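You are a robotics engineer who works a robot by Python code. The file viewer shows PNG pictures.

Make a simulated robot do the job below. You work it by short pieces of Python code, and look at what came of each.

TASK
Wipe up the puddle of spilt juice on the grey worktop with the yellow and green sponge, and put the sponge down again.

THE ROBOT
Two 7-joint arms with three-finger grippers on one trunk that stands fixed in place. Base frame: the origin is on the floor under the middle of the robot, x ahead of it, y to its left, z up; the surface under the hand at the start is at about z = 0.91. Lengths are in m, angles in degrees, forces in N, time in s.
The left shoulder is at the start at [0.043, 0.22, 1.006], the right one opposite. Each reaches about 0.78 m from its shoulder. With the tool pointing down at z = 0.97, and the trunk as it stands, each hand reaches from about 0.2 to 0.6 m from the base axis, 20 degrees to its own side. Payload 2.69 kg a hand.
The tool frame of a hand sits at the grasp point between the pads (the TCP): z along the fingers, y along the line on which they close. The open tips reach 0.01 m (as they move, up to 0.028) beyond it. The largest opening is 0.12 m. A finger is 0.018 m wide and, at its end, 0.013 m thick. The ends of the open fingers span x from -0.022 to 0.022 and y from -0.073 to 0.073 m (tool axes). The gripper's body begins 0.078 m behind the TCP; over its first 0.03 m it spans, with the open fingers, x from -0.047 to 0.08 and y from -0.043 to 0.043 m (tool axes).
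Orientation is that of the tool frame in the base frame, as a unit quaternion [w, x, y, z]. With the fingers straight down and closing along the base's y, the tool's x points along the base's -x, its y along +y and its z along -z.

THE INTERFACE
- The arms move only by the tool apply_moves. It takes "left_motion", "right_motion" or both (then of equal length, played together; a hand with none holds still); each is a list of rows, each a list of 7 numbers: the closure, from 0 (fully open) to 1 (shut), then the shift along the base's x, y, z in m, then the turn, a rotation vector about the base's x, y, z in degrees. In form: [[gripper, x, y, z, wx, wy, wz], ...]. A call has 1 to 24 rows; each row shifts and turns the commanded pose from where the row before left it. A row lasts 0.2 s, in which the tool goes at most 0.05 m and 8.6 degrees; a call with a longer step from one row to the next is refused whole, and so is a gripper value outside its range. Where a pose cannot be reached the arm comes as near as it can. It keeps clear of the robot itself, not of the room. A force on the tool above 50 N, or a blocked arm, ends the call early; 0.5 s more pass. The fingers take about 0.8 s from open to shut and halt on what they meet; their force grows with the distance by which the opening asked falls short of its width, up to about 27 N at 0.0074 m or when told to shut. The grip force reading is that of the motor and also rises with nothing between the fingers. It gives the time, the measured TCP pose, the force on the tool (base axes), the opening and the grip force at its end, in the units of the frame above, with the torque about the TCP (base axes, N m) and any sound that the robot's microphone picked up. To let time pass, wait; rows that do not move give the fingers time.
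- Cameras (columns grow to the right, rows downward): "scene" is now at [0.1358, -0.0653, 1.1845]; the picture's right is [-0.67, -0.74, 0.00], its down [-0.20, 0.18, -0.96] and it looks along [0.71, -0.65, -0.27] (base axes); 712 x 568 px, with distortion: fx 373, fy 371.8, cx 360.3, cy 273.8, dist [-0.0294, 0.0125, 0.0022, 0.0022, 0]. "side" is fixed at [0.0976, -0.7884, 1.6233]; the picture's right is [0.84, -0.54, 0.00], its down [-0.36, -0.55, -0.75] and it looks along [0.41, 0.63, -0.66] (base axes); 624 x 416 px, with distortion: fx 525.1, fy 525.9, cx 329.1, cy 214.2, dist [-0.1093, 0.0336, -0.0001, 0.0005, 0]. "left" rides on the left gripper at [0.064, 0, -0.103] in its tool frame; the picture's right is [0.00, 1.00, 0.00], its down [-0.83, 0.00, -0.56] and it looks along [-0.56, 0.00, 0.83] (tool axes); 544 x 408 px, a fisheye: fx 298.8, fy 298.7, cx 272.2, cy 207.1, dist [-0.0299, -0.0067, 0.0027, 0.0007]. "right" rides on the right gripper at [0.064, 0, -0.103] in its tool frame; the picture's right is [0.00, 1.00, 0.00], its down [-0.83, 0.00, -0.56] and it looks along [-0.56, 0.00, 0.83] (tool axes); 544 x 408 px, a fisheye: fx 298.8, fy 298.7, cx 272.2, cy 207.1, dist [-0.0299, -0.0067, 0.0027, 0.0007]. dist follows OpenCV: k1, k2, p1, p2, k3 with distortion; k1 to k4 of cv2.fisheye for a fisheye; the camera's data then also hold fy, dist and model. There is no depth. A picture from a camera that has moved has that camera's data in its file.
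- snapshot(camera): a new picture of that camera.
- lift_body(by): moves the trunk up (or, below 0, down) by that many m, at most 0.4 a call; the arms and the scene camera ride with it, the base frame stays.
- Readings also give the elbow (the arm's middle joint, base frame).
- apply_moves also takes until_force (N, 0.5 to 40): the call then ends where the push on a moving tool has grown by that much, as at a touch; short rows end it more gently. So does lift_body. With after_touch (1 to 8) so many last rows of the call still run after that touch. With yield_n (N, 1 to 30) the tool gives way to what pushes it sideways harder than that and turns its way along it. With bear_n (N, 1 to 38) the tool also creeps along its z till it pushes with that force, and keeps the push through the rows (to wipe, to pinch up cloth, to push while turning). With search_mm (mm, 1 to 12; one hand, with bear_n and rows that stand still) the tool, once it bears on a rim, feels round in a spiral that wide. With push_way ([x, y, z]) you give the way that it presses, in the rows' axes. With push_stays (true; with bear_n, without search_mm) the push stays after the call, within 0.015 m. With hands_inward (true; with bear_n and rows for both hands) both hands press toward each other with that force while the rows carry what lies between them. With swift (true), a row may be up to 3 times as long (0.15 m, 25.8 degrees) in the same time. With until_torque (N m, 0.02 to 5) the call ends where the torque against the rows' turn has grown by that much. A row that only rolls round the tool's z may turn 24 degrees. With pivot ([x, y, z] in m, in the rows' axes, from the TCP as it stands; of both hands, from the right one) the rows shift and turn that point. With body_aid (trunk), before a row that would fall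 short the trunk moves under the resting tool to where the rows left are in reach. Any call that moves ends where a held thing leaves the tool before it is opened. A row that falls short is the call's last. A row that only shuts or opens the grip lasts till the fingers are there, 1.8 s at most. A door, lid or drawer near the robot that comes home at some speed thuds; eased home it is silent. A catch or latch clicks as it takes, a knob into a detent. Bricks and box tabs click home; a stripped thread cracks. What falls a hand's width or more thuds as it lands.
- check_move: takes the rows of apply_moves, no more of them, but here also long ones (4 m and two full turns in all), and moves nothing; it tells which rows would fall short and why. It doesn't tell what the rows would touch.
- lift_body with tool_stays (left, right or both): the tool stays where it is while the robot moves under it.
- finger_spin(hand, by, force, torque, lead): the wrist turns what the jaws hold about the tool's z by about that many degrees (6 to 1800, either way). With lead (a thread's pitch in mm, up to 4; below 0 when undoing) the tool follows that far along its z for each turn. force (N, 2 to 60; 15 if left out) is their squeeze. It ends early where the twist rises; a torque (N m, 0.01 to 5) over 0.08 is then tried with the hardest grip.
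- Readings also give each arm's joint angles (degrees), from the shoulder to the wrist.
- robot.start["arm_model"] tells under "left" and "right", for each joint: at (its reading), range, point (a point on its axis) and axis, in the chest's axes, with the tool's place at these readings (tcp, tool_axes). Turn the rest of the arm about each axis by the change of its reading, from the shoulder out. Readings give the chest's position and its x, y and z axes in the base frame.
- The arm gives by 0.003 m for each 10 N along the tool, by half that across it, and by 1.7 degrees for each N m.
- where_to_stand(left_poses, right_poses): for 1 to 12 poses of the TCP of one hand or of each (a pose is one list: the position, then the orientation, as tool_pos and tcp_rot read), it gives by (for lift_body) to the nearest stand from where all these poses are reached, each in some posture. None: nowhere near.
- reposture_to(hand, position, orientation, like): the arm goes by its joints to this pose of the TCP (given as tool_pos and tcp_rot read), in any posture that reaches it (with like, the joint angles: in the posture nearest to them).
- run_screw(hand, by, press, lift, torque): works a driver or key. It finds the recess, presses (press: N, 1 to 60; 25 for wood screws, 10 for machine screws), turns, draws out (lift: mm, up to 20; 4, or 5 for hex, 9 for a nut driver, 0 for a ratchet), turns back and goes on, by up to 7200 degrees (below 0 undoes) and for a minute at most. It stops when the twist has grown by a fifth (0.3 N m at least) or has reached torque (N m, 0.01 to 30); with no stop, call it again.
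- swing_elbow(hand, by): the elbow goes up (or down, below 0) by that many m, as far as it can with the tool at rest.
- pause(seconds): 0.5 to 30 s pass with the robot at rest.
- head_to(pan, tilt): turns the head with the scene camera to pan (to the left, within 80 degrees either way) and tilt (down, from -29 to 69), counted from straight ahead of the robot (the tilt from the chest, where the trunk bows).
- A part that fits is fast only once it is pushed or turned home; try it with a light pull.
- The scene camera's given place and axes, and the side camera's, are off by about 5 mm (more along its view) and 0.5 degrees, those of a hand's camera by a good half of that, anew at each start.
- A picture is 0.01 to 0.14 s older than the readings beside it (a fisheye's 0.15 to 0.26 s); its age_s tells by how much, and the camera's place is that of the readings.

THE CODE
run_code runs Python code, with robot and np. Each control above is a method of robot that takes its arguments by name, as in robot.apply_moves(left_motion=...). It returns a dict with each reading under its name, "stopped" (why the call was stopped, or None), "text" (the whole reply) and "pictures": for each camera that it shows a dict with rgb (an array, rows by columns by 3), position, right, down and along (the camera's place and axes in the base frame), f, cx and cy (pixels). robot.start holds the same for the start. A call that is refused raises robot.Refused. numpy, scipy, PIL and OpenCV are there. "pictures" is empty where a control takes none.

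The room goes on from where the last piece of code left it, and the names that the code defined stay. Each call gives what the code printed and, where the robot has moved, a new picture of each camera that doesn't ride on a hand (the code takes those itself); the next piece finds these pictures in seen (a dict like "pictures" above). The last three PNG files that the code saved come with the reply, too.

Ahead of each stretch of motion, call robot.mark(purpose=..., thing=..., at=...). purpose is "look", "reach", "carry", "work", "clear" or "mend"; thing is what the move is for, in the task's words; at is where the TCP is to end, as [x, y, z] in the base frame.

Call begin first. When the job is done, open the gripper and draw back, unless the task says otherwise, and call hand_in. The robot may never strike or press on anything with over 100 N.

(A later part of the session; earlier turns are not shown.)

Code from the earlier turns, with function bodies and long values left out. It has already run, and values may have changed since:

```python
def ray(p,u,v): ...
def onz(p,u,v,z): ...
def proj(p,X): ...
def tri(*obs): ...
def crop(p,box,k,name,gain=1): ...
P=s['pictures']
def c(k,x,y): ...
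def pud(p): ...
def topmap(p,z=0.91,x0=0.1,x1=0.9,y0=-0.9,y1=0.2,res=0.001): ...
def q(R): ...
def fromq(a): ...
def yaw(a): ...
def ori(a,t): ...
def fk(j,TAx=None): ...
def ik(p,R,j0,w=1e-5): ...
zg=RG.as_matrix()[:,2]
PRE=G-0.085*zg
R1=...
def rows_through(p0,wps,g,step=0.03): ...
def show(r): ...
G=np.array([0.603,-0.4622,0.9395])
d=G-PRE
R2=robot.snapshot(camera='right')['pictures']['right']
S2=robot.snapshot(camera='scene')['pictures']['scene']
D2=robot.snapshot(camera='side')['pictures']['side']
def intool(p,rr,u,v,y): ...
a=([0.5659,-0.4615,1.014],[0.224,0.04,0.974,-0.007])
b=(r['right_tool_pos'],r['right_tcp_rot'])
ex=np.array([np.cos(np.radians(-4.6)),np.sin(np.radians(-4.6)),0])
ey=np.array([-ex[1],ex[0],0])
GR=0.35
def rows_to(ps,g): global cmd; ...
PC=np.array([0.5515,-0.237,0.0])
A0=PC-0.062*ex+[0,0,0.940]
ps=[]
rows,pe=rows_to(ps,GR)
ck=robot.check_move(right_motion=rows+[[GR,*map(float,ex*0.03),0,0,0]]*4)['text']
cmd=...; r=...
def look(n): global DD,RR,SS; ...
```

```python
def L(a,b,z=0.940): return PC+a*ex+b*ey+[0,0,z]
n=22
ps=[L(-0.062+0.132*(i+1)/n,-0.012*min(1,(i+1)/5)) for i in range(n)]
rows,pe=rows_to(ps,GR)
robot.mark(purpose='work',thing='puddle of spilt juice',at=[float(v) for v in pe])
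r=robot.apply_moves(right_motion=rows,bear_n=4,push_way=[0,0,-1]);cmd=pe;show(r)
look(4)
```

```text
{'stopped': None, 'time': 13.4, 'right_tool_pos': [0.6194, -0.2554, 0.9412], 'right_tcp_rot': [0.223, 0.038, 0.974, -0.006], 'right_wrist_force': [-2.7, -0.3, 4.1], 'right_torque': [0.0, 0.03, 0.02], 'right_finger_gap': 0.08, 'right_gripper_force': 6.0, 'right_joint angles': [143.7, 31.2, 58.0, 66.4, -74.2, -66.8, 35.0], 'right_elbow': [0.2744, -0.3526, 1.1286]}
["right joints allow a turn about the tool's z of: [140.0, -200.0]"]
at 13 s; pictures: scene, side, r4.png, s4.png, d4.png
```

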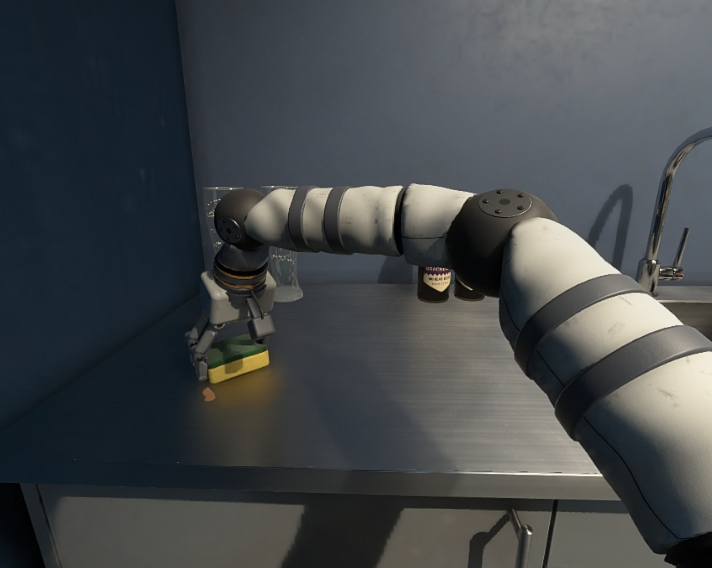

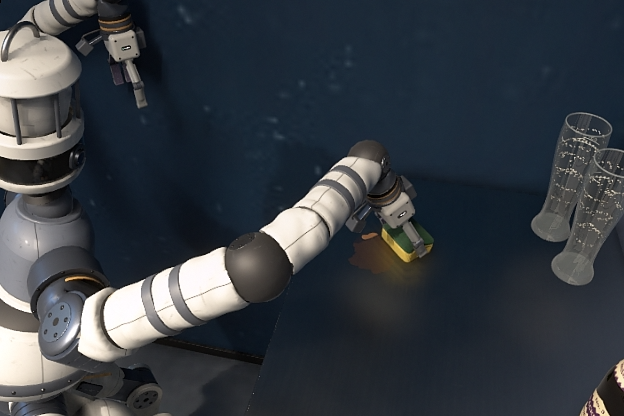

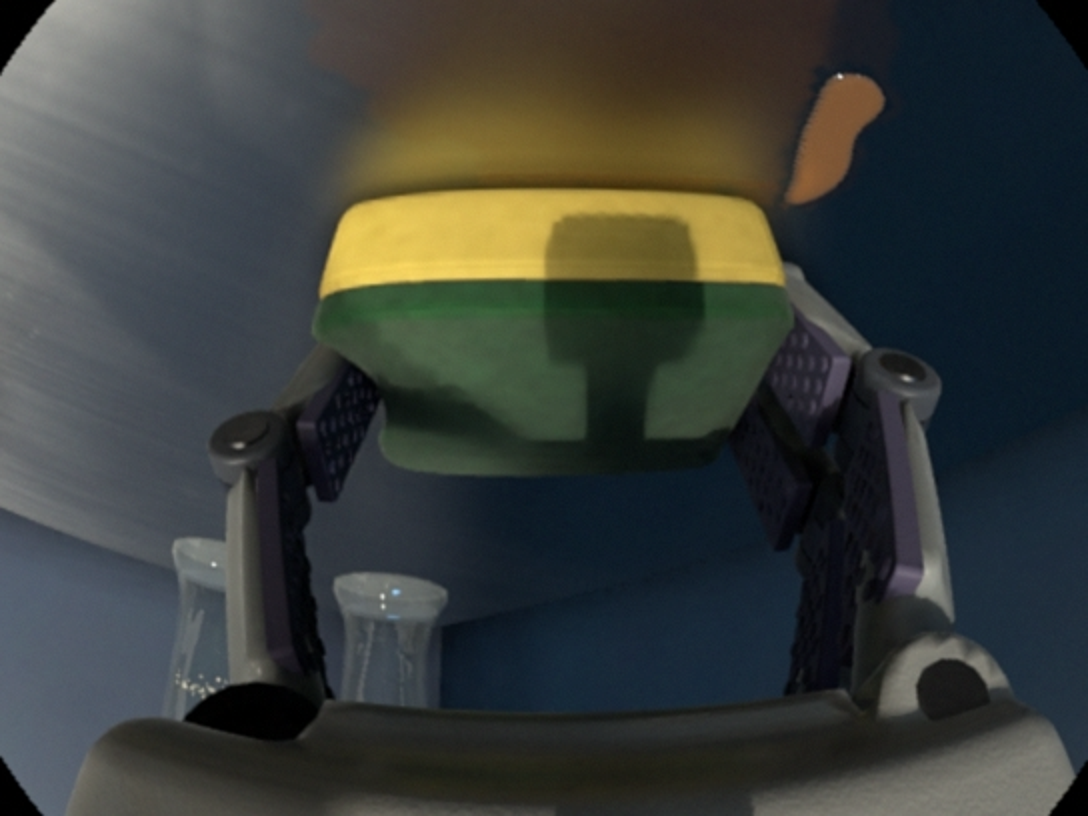

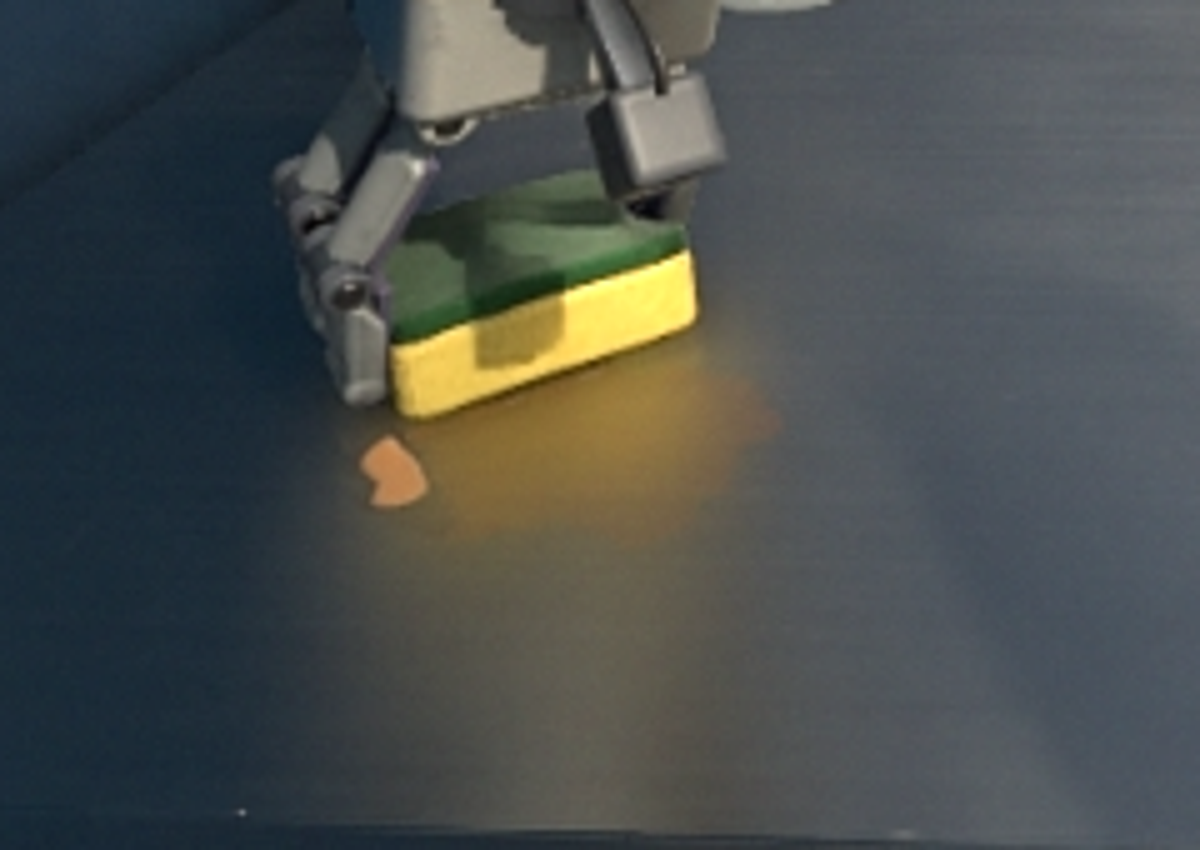

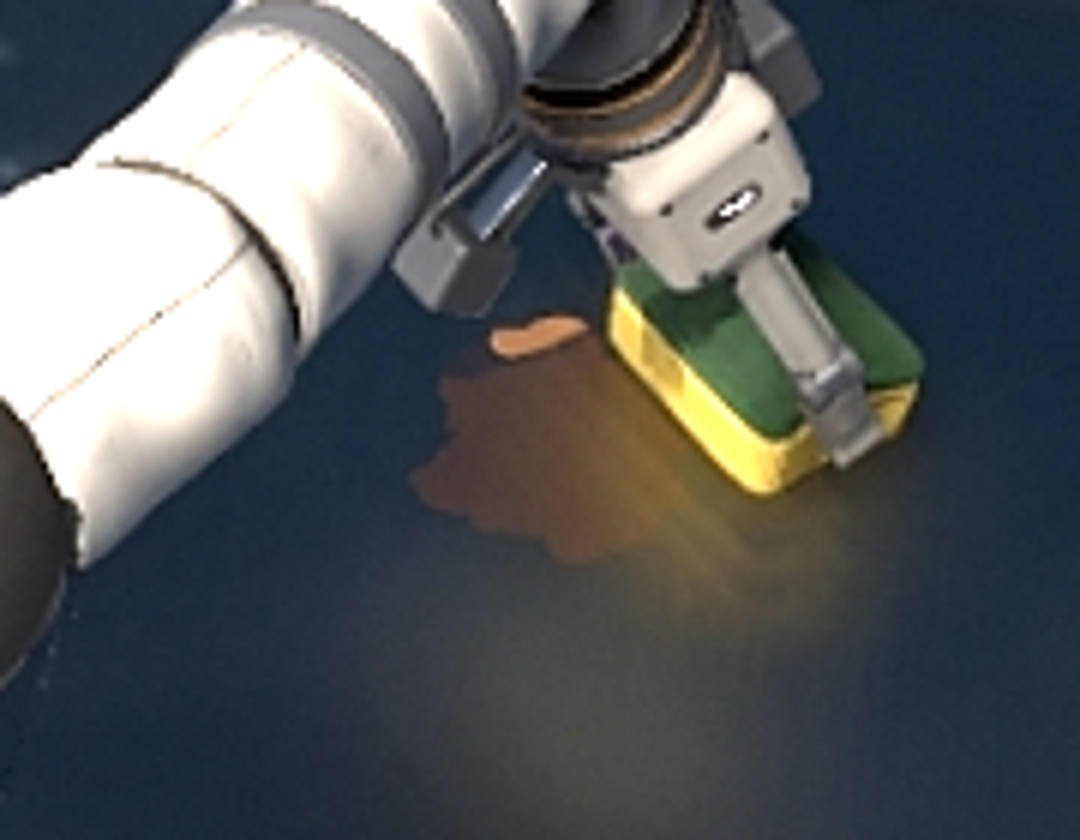

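```python
for (u,v) in [(412,482),(442,385),(575,562),(650,530),(490,335),(560,315)]:
    X=onz(DD,280+u/6,180+v/6,0.906)-PC;print(round(X@ex,3),round(X@ey,3))
def curve(wps,n):
    w=np.array(wps,float);dl=np.r_[0,np.cumsum(np.linalg.norm(np.diff(w,axis=0),axis=1))]
    t=np.linspace(0,dl[-1],n+1)[1:]
    return [L(np.interp(x,dl,w[:,0]),np.interp(x,dl,w[:,1])) for x in t]
ps=curve([(0.07,-0.012),(0.07,0.008),(0.062,0.021),(0.048,0.025),(-0.04,0.025),(-0.056,0.02),(-0.066,0.008),(-0.068,-0.004)],24)
rows,pe=rows_to(ps,GR)
robot.mark(purpose='work',thing='puddle of spilt juice',at=[float(v) for v in pe])
r=robot.apply_moves(right_motion=rows,bear_n=4,push_way=[0,0,-1]);cmd=pe;show(r)
D5=robot.snapshot(camera='side')['pictures']['side']
if r['stopped'] is None:
    ps=curve([(-0.068,-0.004),(-0.064,-0.016),(-0.05,-0.023),(0.075,-0.023)],18)
    rows,pe=rows_to(ps,GR)
    robot.mark(purpose='work',thing='puddle of spilt juice',at=[float(v) for v in pe])
    r=robot.apply_moves(right_motion=rows,bear_n=4,push_way=[0,0,-1]);cmd=pe;show(r)
look(6)
crop(RR,(0,0,544,408),2,'r6b.png',1.4)
crop(D5,(280,180,460,320),6,'d5.png',1.5)
```

```text
-0.049 0.002
-0.019 0.035
-0.022 -0.051
0.006 -0.051
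0.007 0.048
0.033 0.045
{'stopped': None, 'time': 18.6, 'right_tool_pos': [0.4823, -0.2367, 0.9417], 'right_tcp_rot': [0.226, 0.038, 0.973, -0.005], 'right_wrist_force': [1.0, 1.4, 2.6], 'right_torque': [0.04, -0.04, 0.01], 'right_finger_gap': 0.0797, 'right_gripper_force': 5.2, 'right_joint angles': [164.3, 45.8, 48.9, 109.9, -80.2, -65.4, 59.8], 'right_elbow': [0.1909, -0.4122, 1.1702]}
["right joints allow a turn about the tool's z of: [110.0, -230.0]"]
{'stopped': None, 'time': 22.6, 'right_tool_pos': [0.624, -0.2677, 0.9397], 'right_tcp_rot': [0.224, 0.04, 0.974, -0.006], 'right_wrist_force': [-1.4, 0.5, 4.3], 'right_torque': [0.06, 0.02, 0.02], 'right_finger_gap': 0.0797, 'right_gripper_force': 5.1, 'right_joint angles': [145.7, 29.8, 51.9, 64.0, -68.5, -64.0, 31.3], 'right_elbow': [0.2728, -0.3454, 1.1399]}
["right joints allow a turn about the tool's z of: [190.0, -200.0]"]
at 23 s; pictures: scene, side, d6.png, r6b.png, d5.png
```

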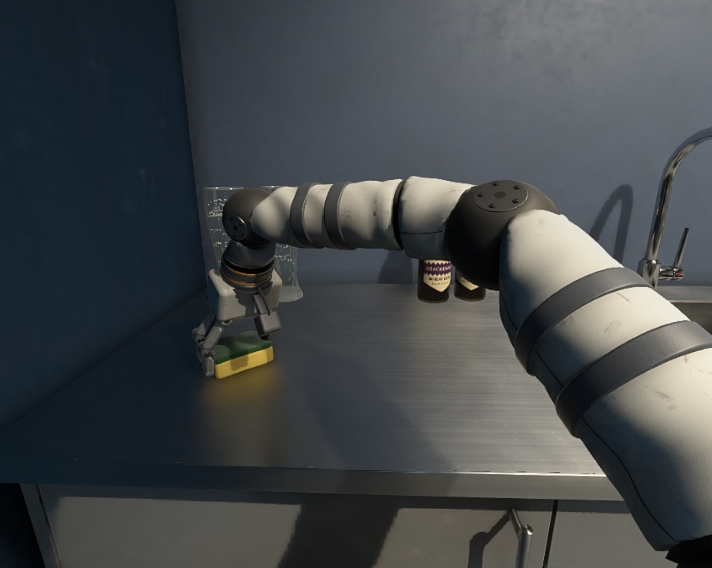

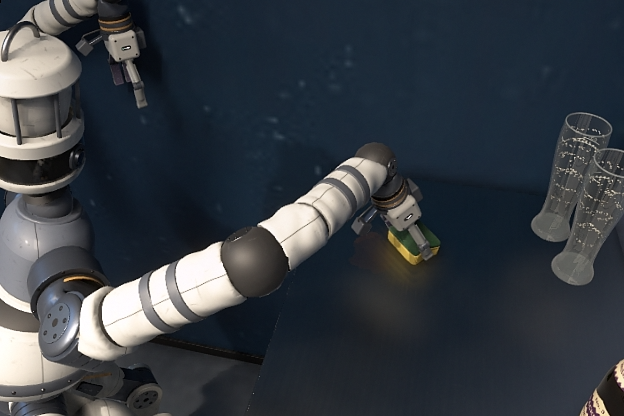

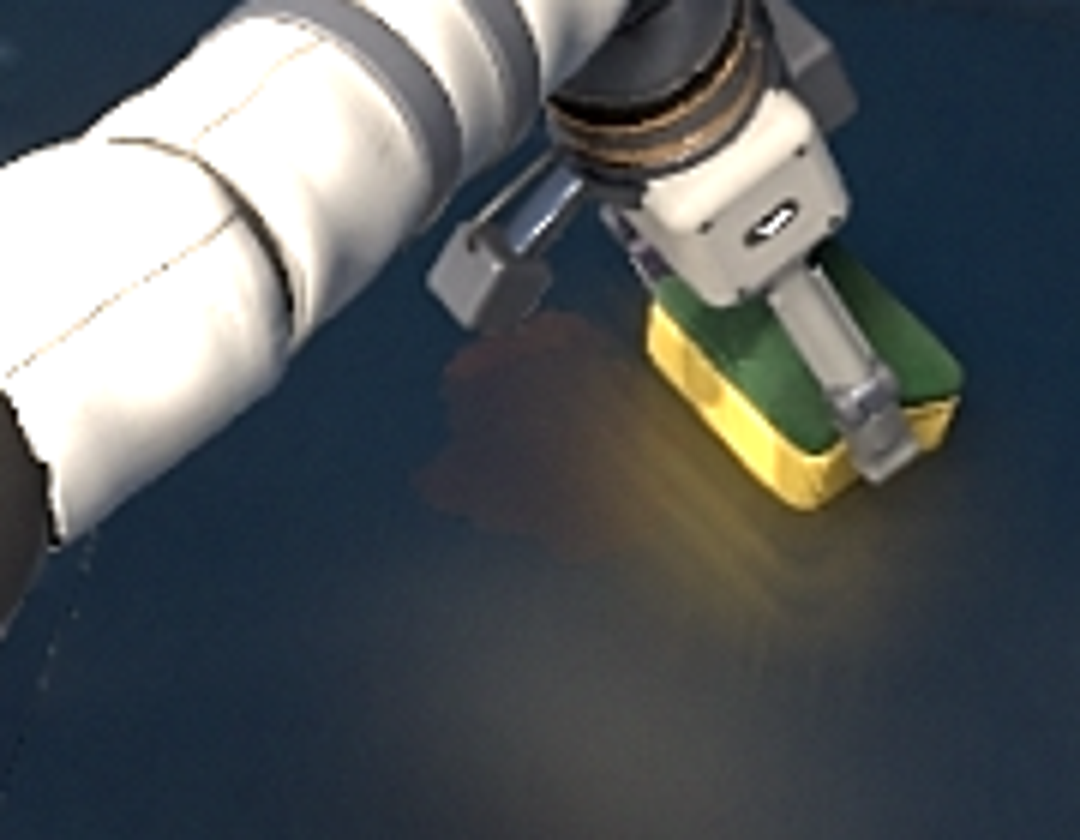

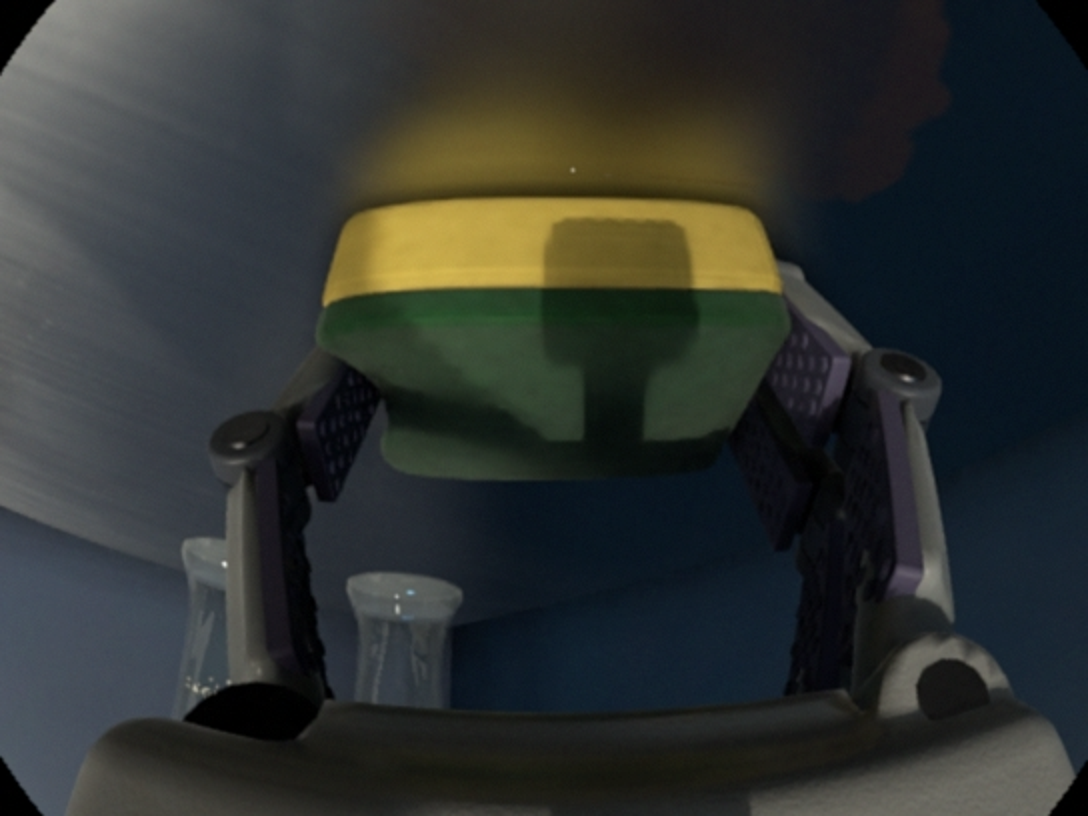

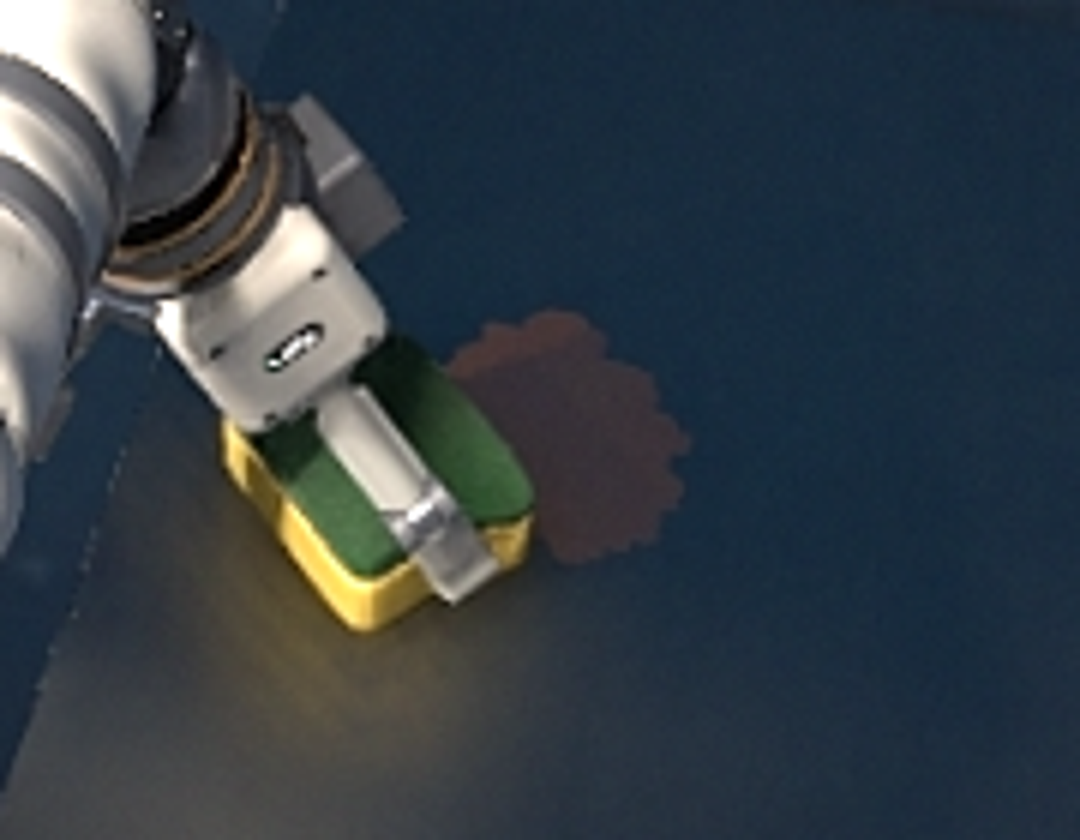

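```python
r=robot.pause(seconds=5);show(r)
look(7)
crop(RR,(0,0,544,408),2,'r7.png',2.0)
crop(DD,(280,180,460,320),6,'d7.png',2.5)
```

```text
{'stopped': None, 'time': 27.6, 'right_tool_pos': [0.6238, -0.2676, 0.9397], 'right_tcp_rot': [0.225, 0.039, 0.974, -0.005], 'right_wrist_force': [-1.4, 0.0, 4.7], 'right_torque': [-0.02, 0.07, -0.01], 'right_finger_gap': 0.0797, 'right_gripper_force': 5.7, 'right_joint angles': [145.8, 29.9, 51.8, 64.3, -68.7, -63.7, 31.5], 'right_elbow': [0.2697, -0.3474, 1.1406]}
[]
at 28 s; pictures: scene, side, s7.png, r7.png, d7.png
```

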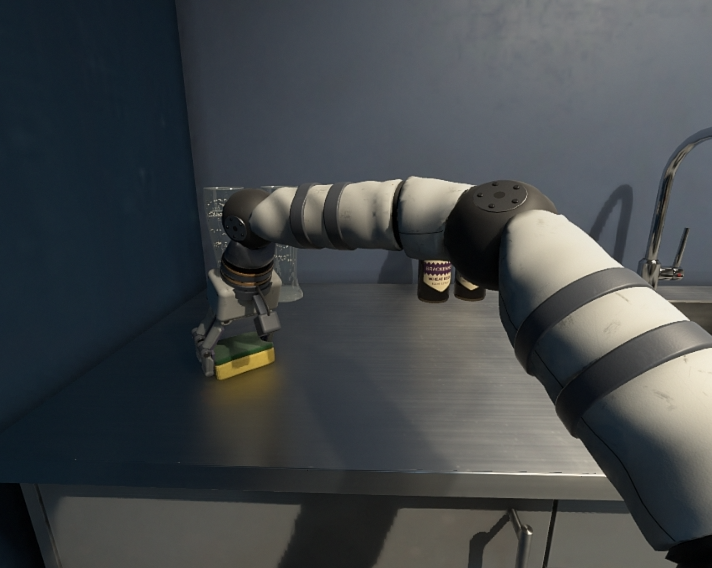

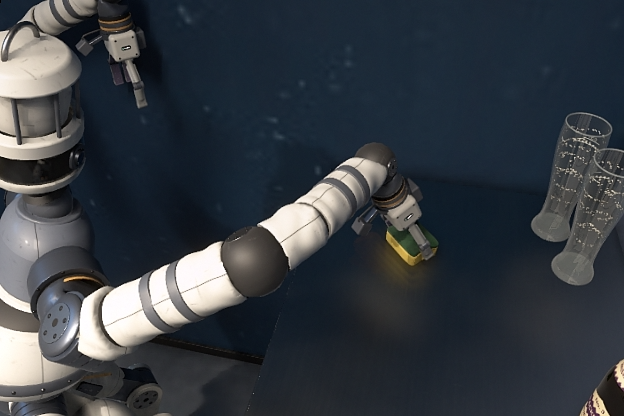

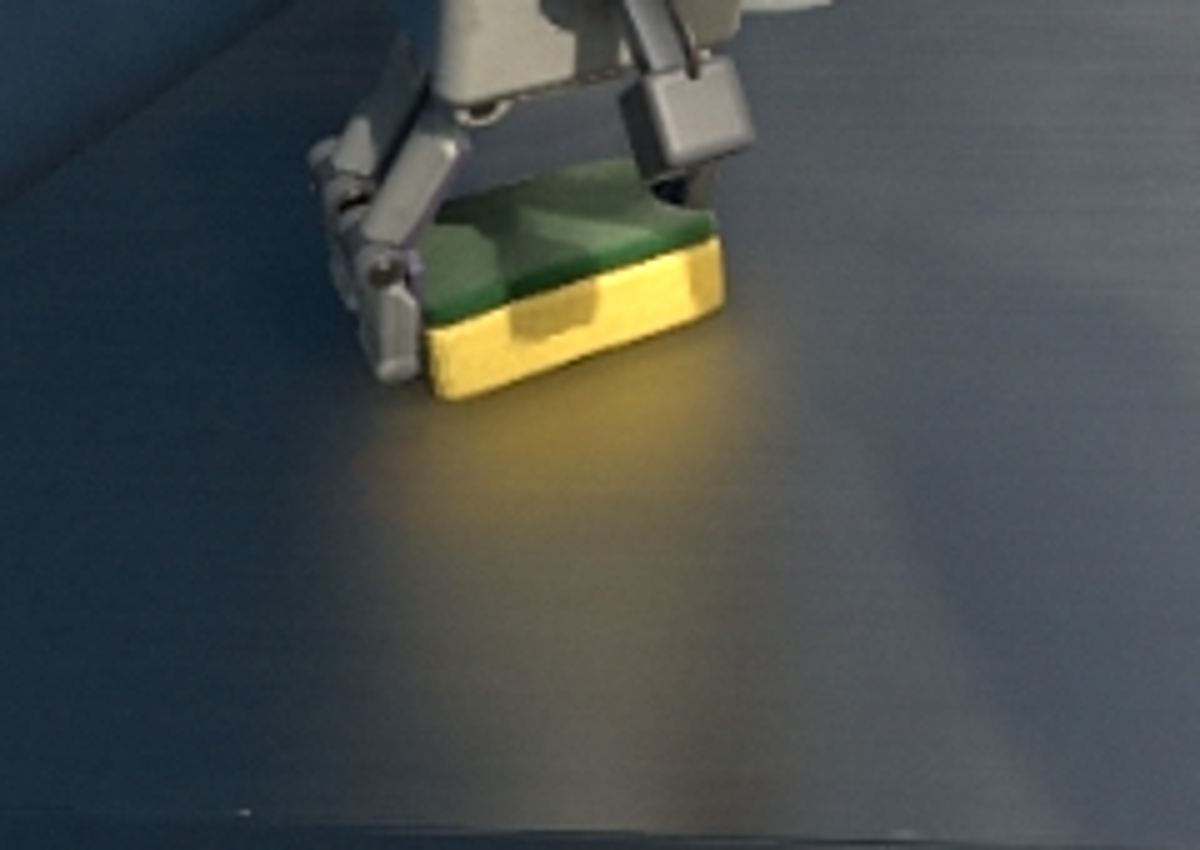

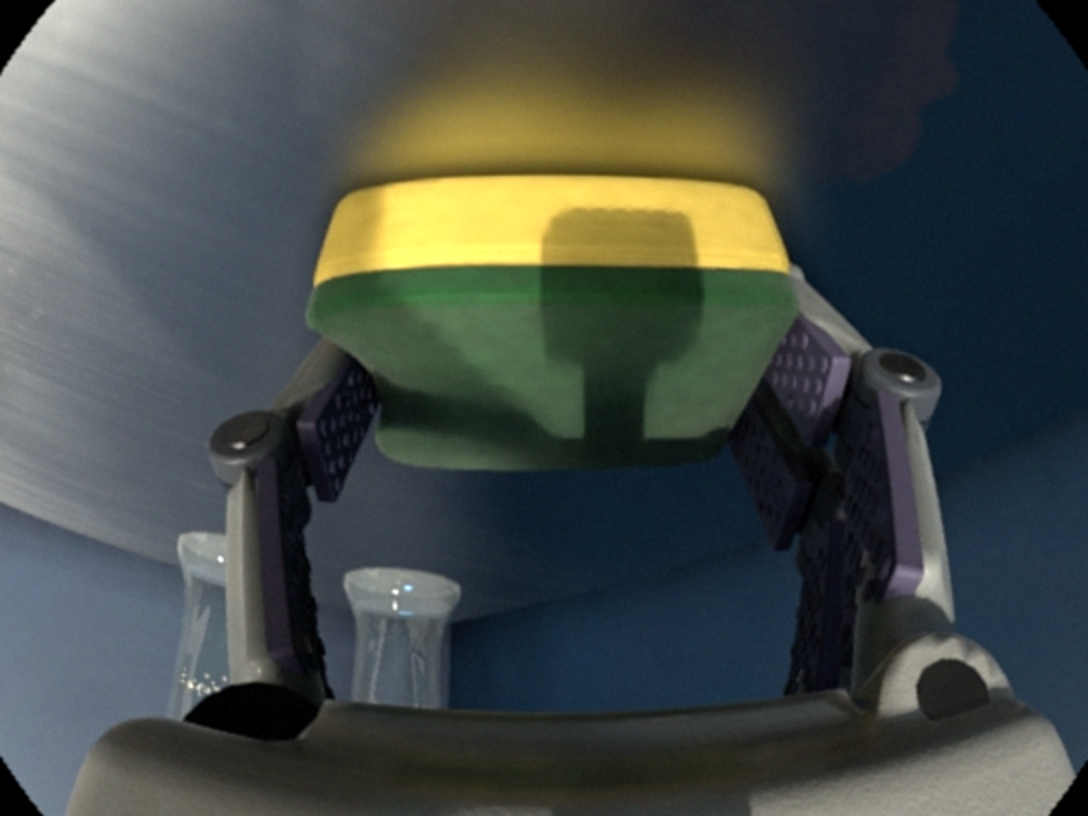

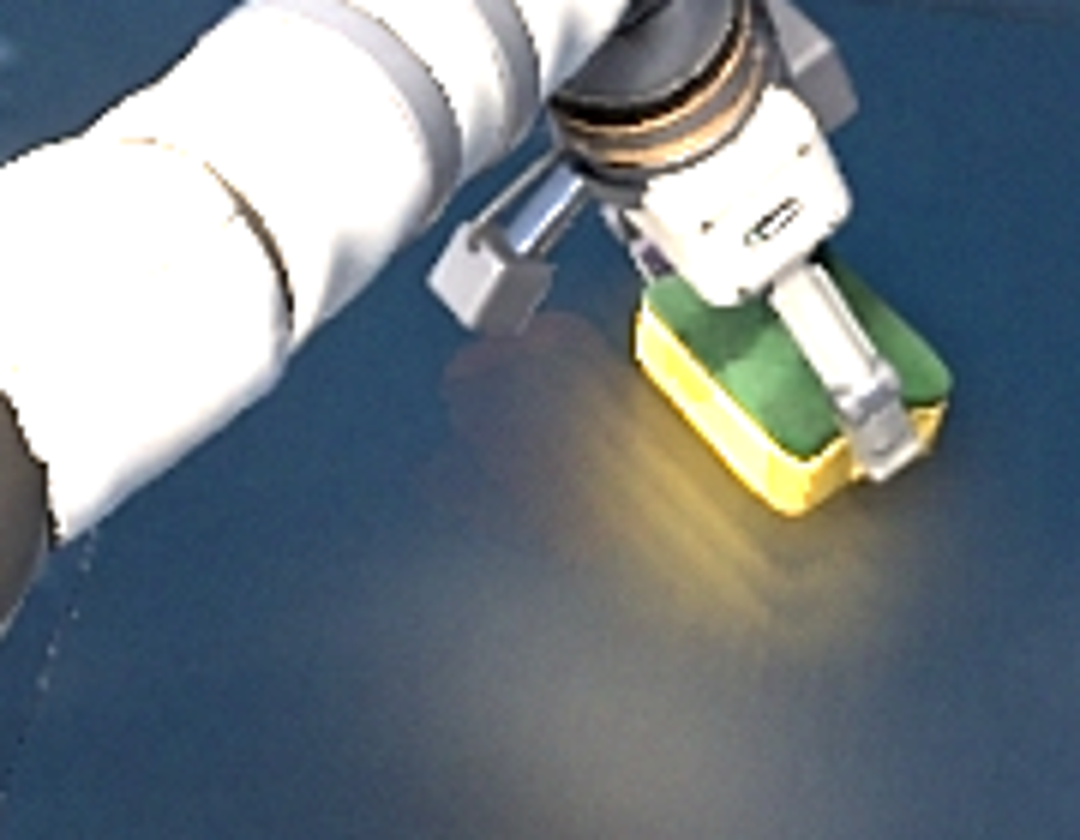

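```python
cmd=np.array(r['right_tool_pos']);B0=cmd.copy();E=np.array([0.603,-0.4622,0.9412])
ps=[B0+(E-B0)*u+[0,0,h] for u,h in [(0.0,.010),(0.04,.024),(0.15,.033),(0.32,.035),(0.52,.035),(0.72,.033),(0.88,.027),(0.97,.018),(1,.01),(1,.004),(1,.001),(1,0),(1,0),(1,0)]]
rows,pe=rows_to(ps,GR)
ck=robot.check_move(right_motion=rows)['text'];print(ck)
if ck.startswith('every'):
    robot.mark(purpose='carry',thing='yellow and green sponge',at=[float(v) for v in E])
    r=robot.apply_moves(right_motion=rows);cmd=pe;show(r)
look(8)
```

```text
every row is in reach
{'stopped': None, 'time': 30.5, 'right_tool_pos': [0.6053, -0.4608, 0.9407], 'right_tcp_rot': [0.226, 0.04, 0.973, -0.008], 'right_wrist_force': [0.3, 1.2, 3.2], 'right_torque': [-0.03, -0.04, 0.01], 'right_finger_gap': 0.0797, 'right_gripper_force': 5.1, 'right_joint angles': [142.8, 44.5, 52.5, 46.1, -64.4, -68.4, 0.1], 'right_elbow': [0.2424, -0.4075, 1.1029]}
["right joints allow a turn about the tool's z of: [180.0, -170.0]"]
at 31 s; pictures: scene, side, r8.png, s8.png, d8.png
```

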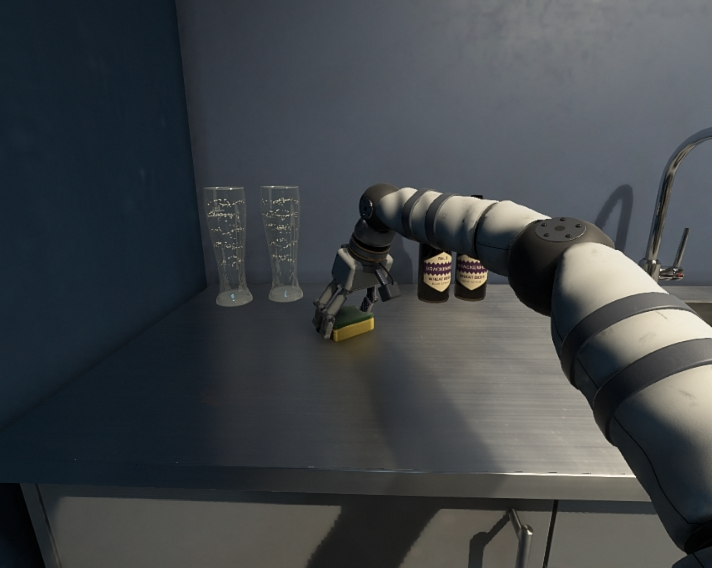

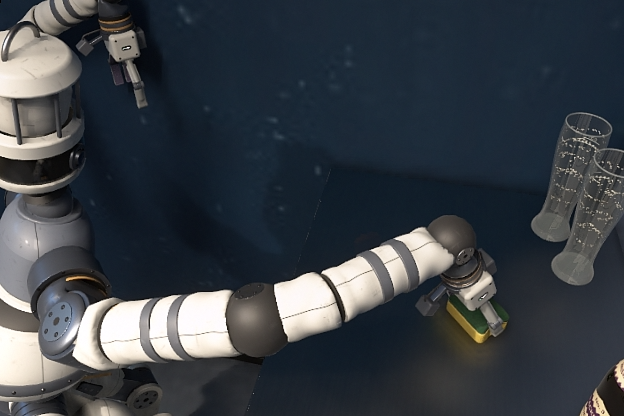

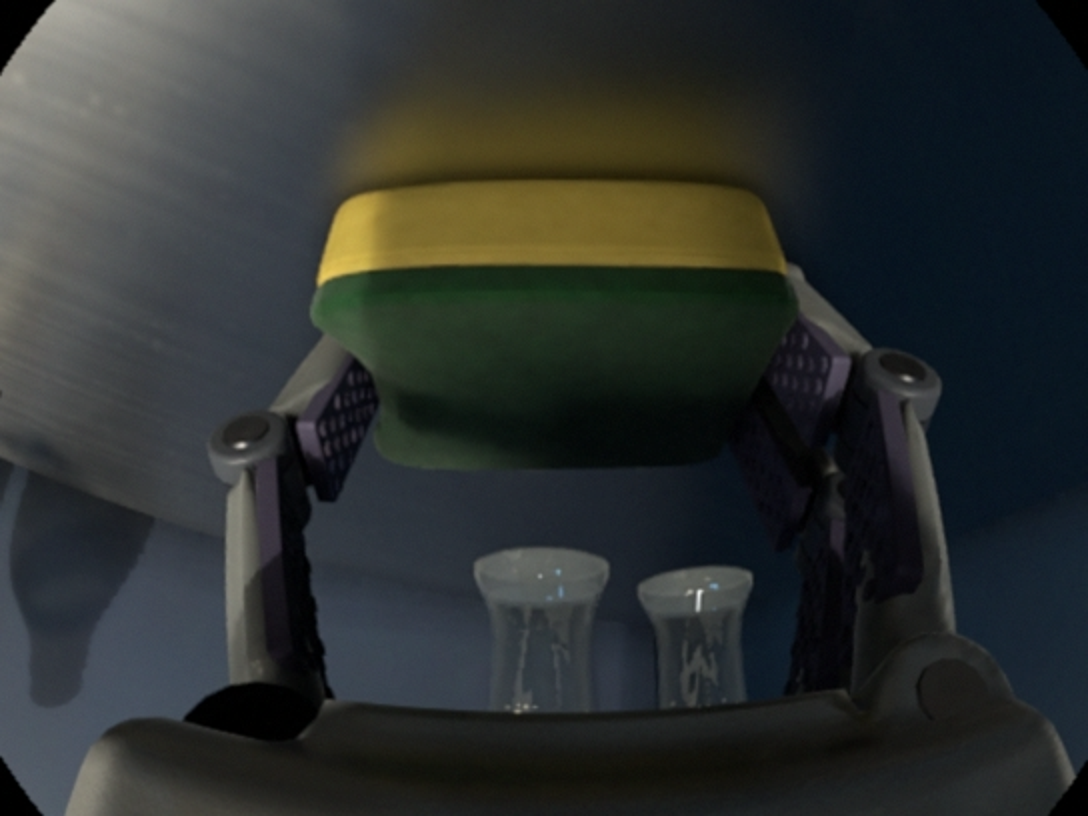

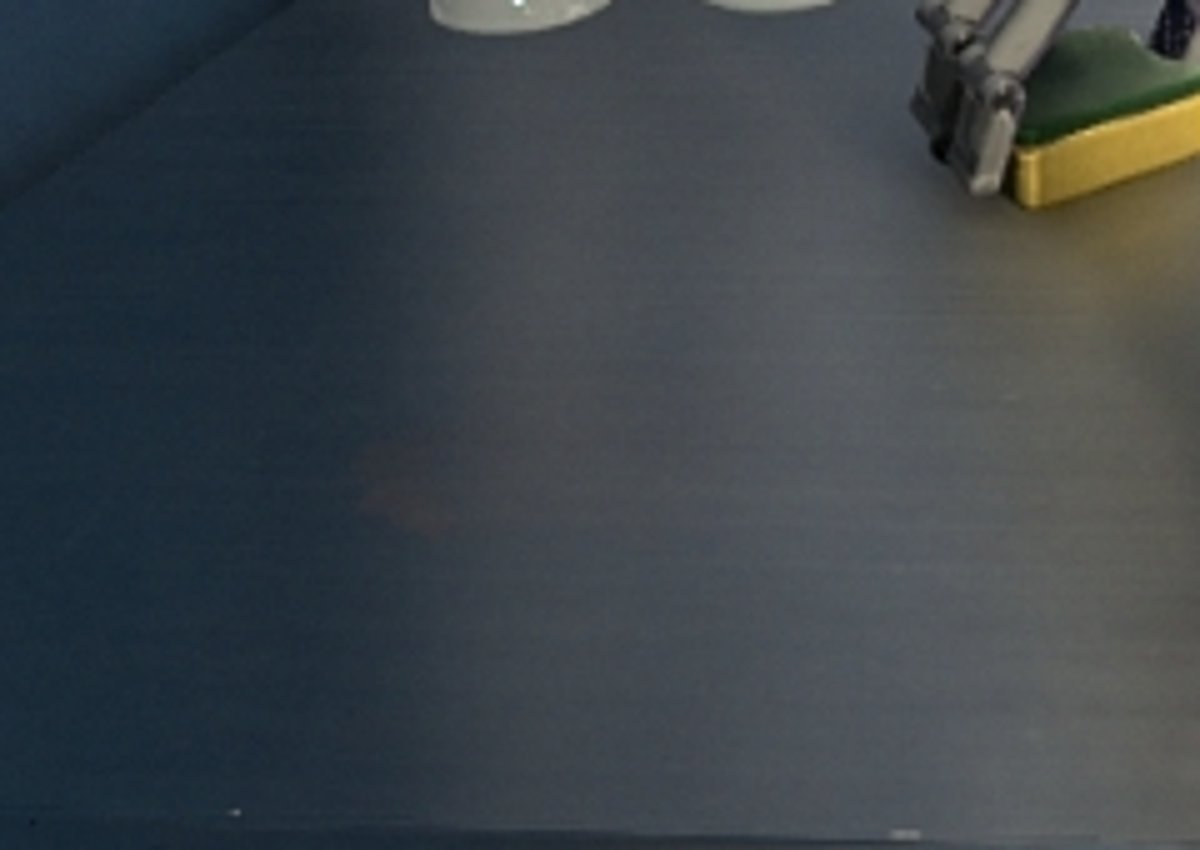

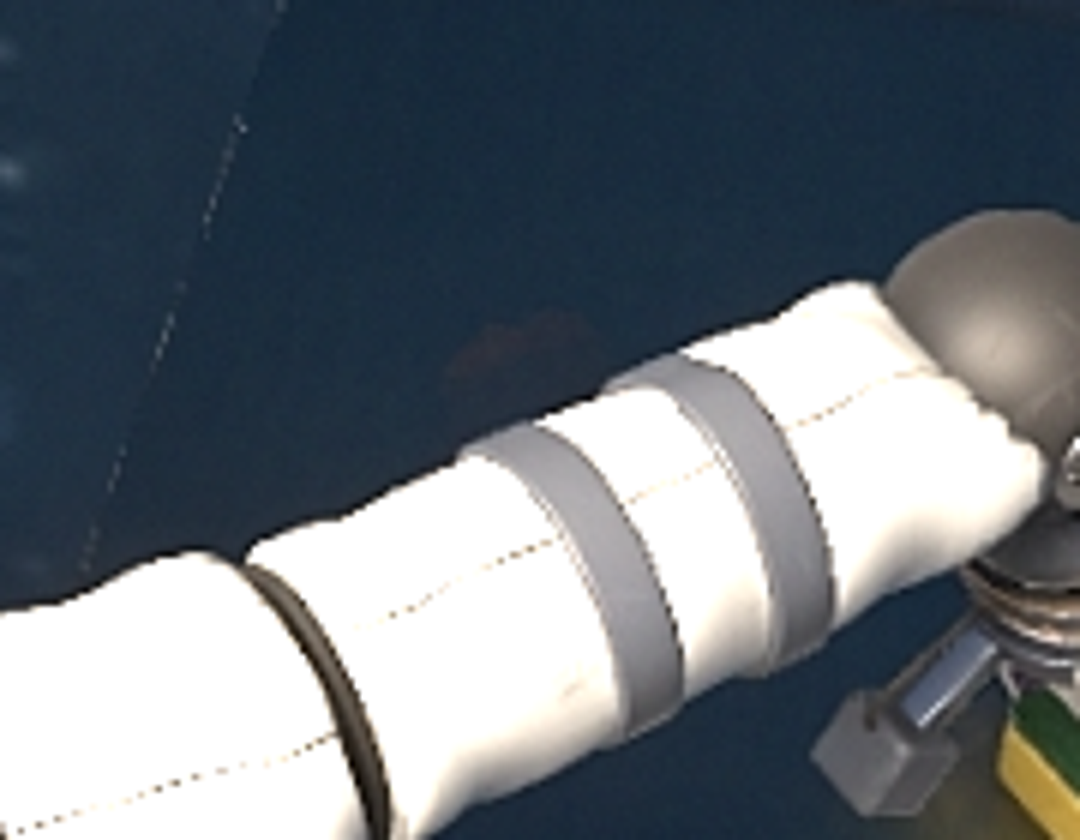

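```python
ps=[cmd.copy(),cmd.copy()]+[E-zg*d+[-b,0,0] for d,b in [(.012,0),(.035,0),(.065,.003),(.095,.012),(.12,.025),(.135,.036),(.14,.04)]]
rows,pe=rows_to(ps,0)
ck=robot.check_move(right_motion=rows)['text'];print(ck)
if ck.startswith('every'):
    robot.mark(purpose='clear',thing='yellow and green sponge',at=[float(v) for v in pe])
    r=robot.apply_moves(right_motion=rows);cmd=pe;show(r)
    r=robot.pause(seconds=8)
look(9)
```

```text
every row is in reach
{'stopped': None, 'time': 33.4, 'right_tool_pos': [0.5034, -0.4563, 1.0669], 'right_tcp_rot': [0.225, 0.04, 0.974, -0.009], 'right_wrist_force': [-0.2, -1.0, 0.0], 'right_torque': [-0.03, -0.02, -0.01], 'right_finger_gap': 0.1195, 'right_gripper_force': 0.1, 'right_joint angles': [165.0, 56.0, 59.2, 65.9, -75.4, -89.0, 9.9], 'right_elbow': [0.165, -0.4469, 1.1444]}
["right joints allow a turn about the tool's z of: [160.0, -180.0]"]
at 41 s; pictures: scene, side, r9.png, s9.png, d9.png
```

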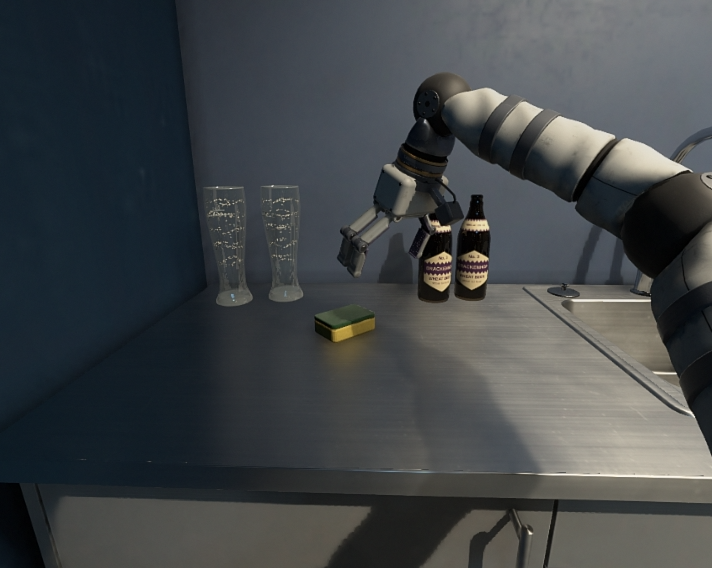

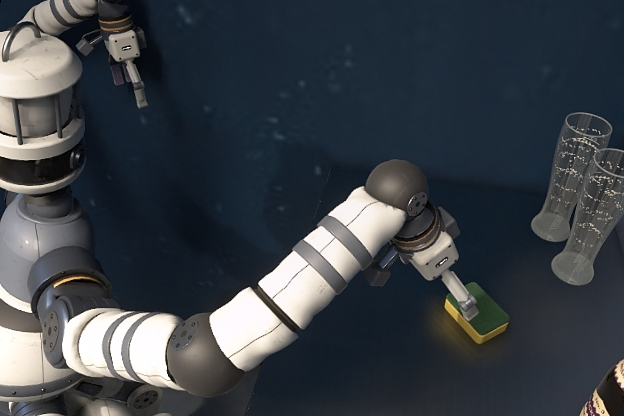

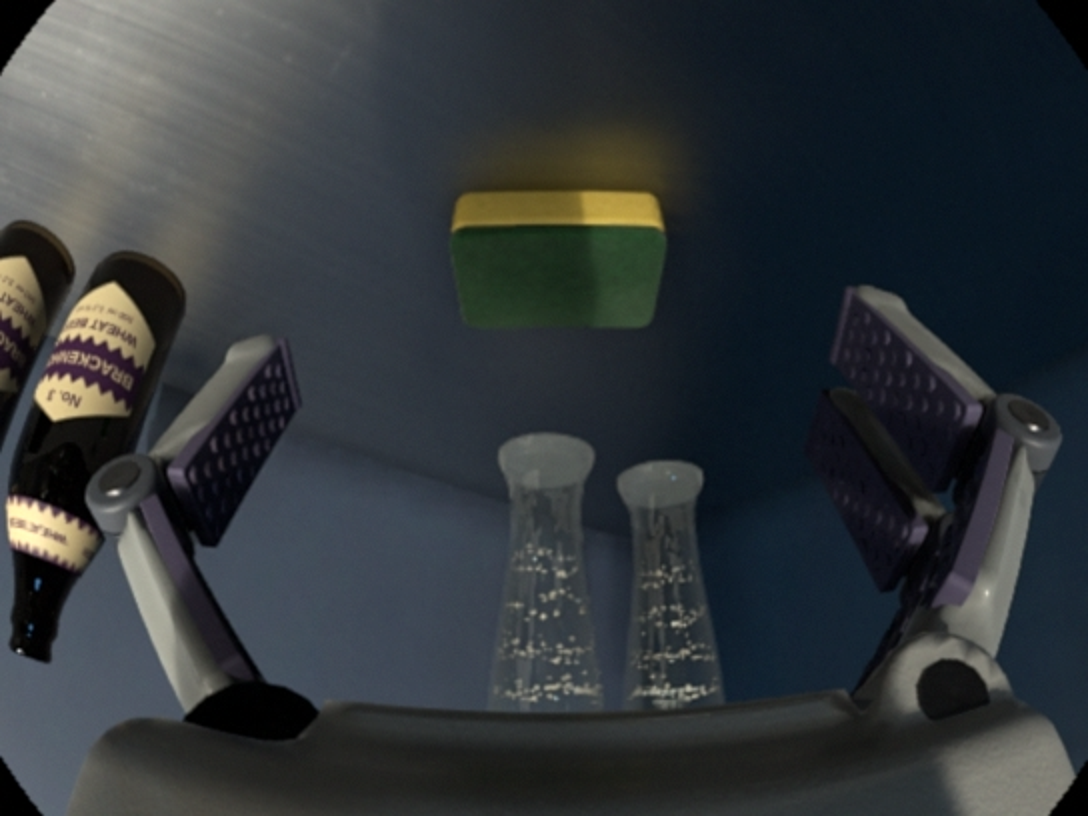

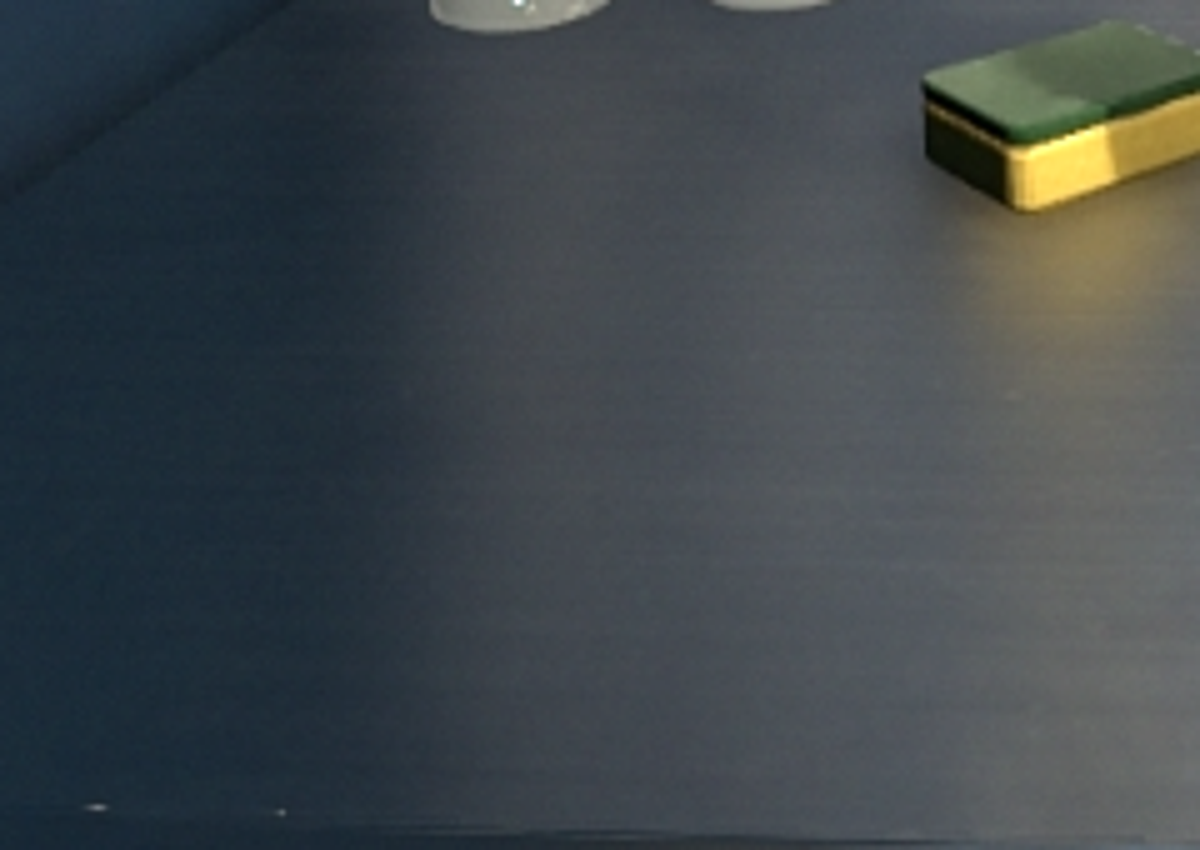

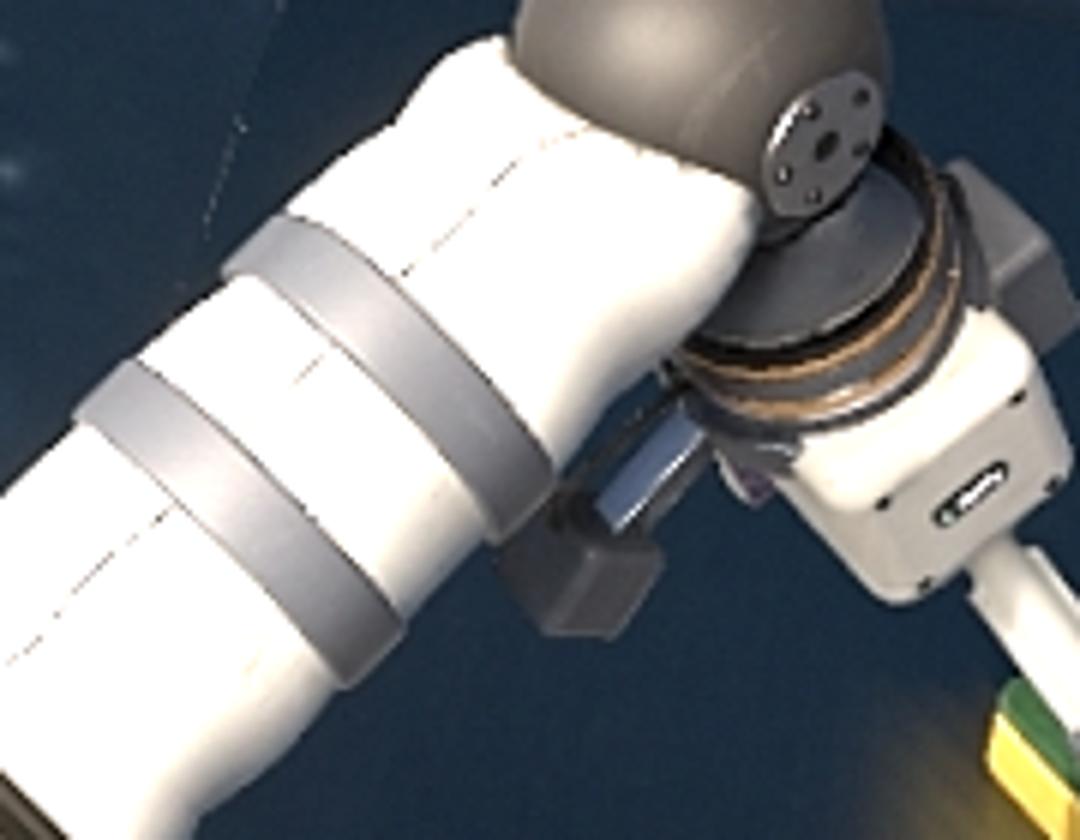

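Request:
hand_in()

```text
Handed in.
```

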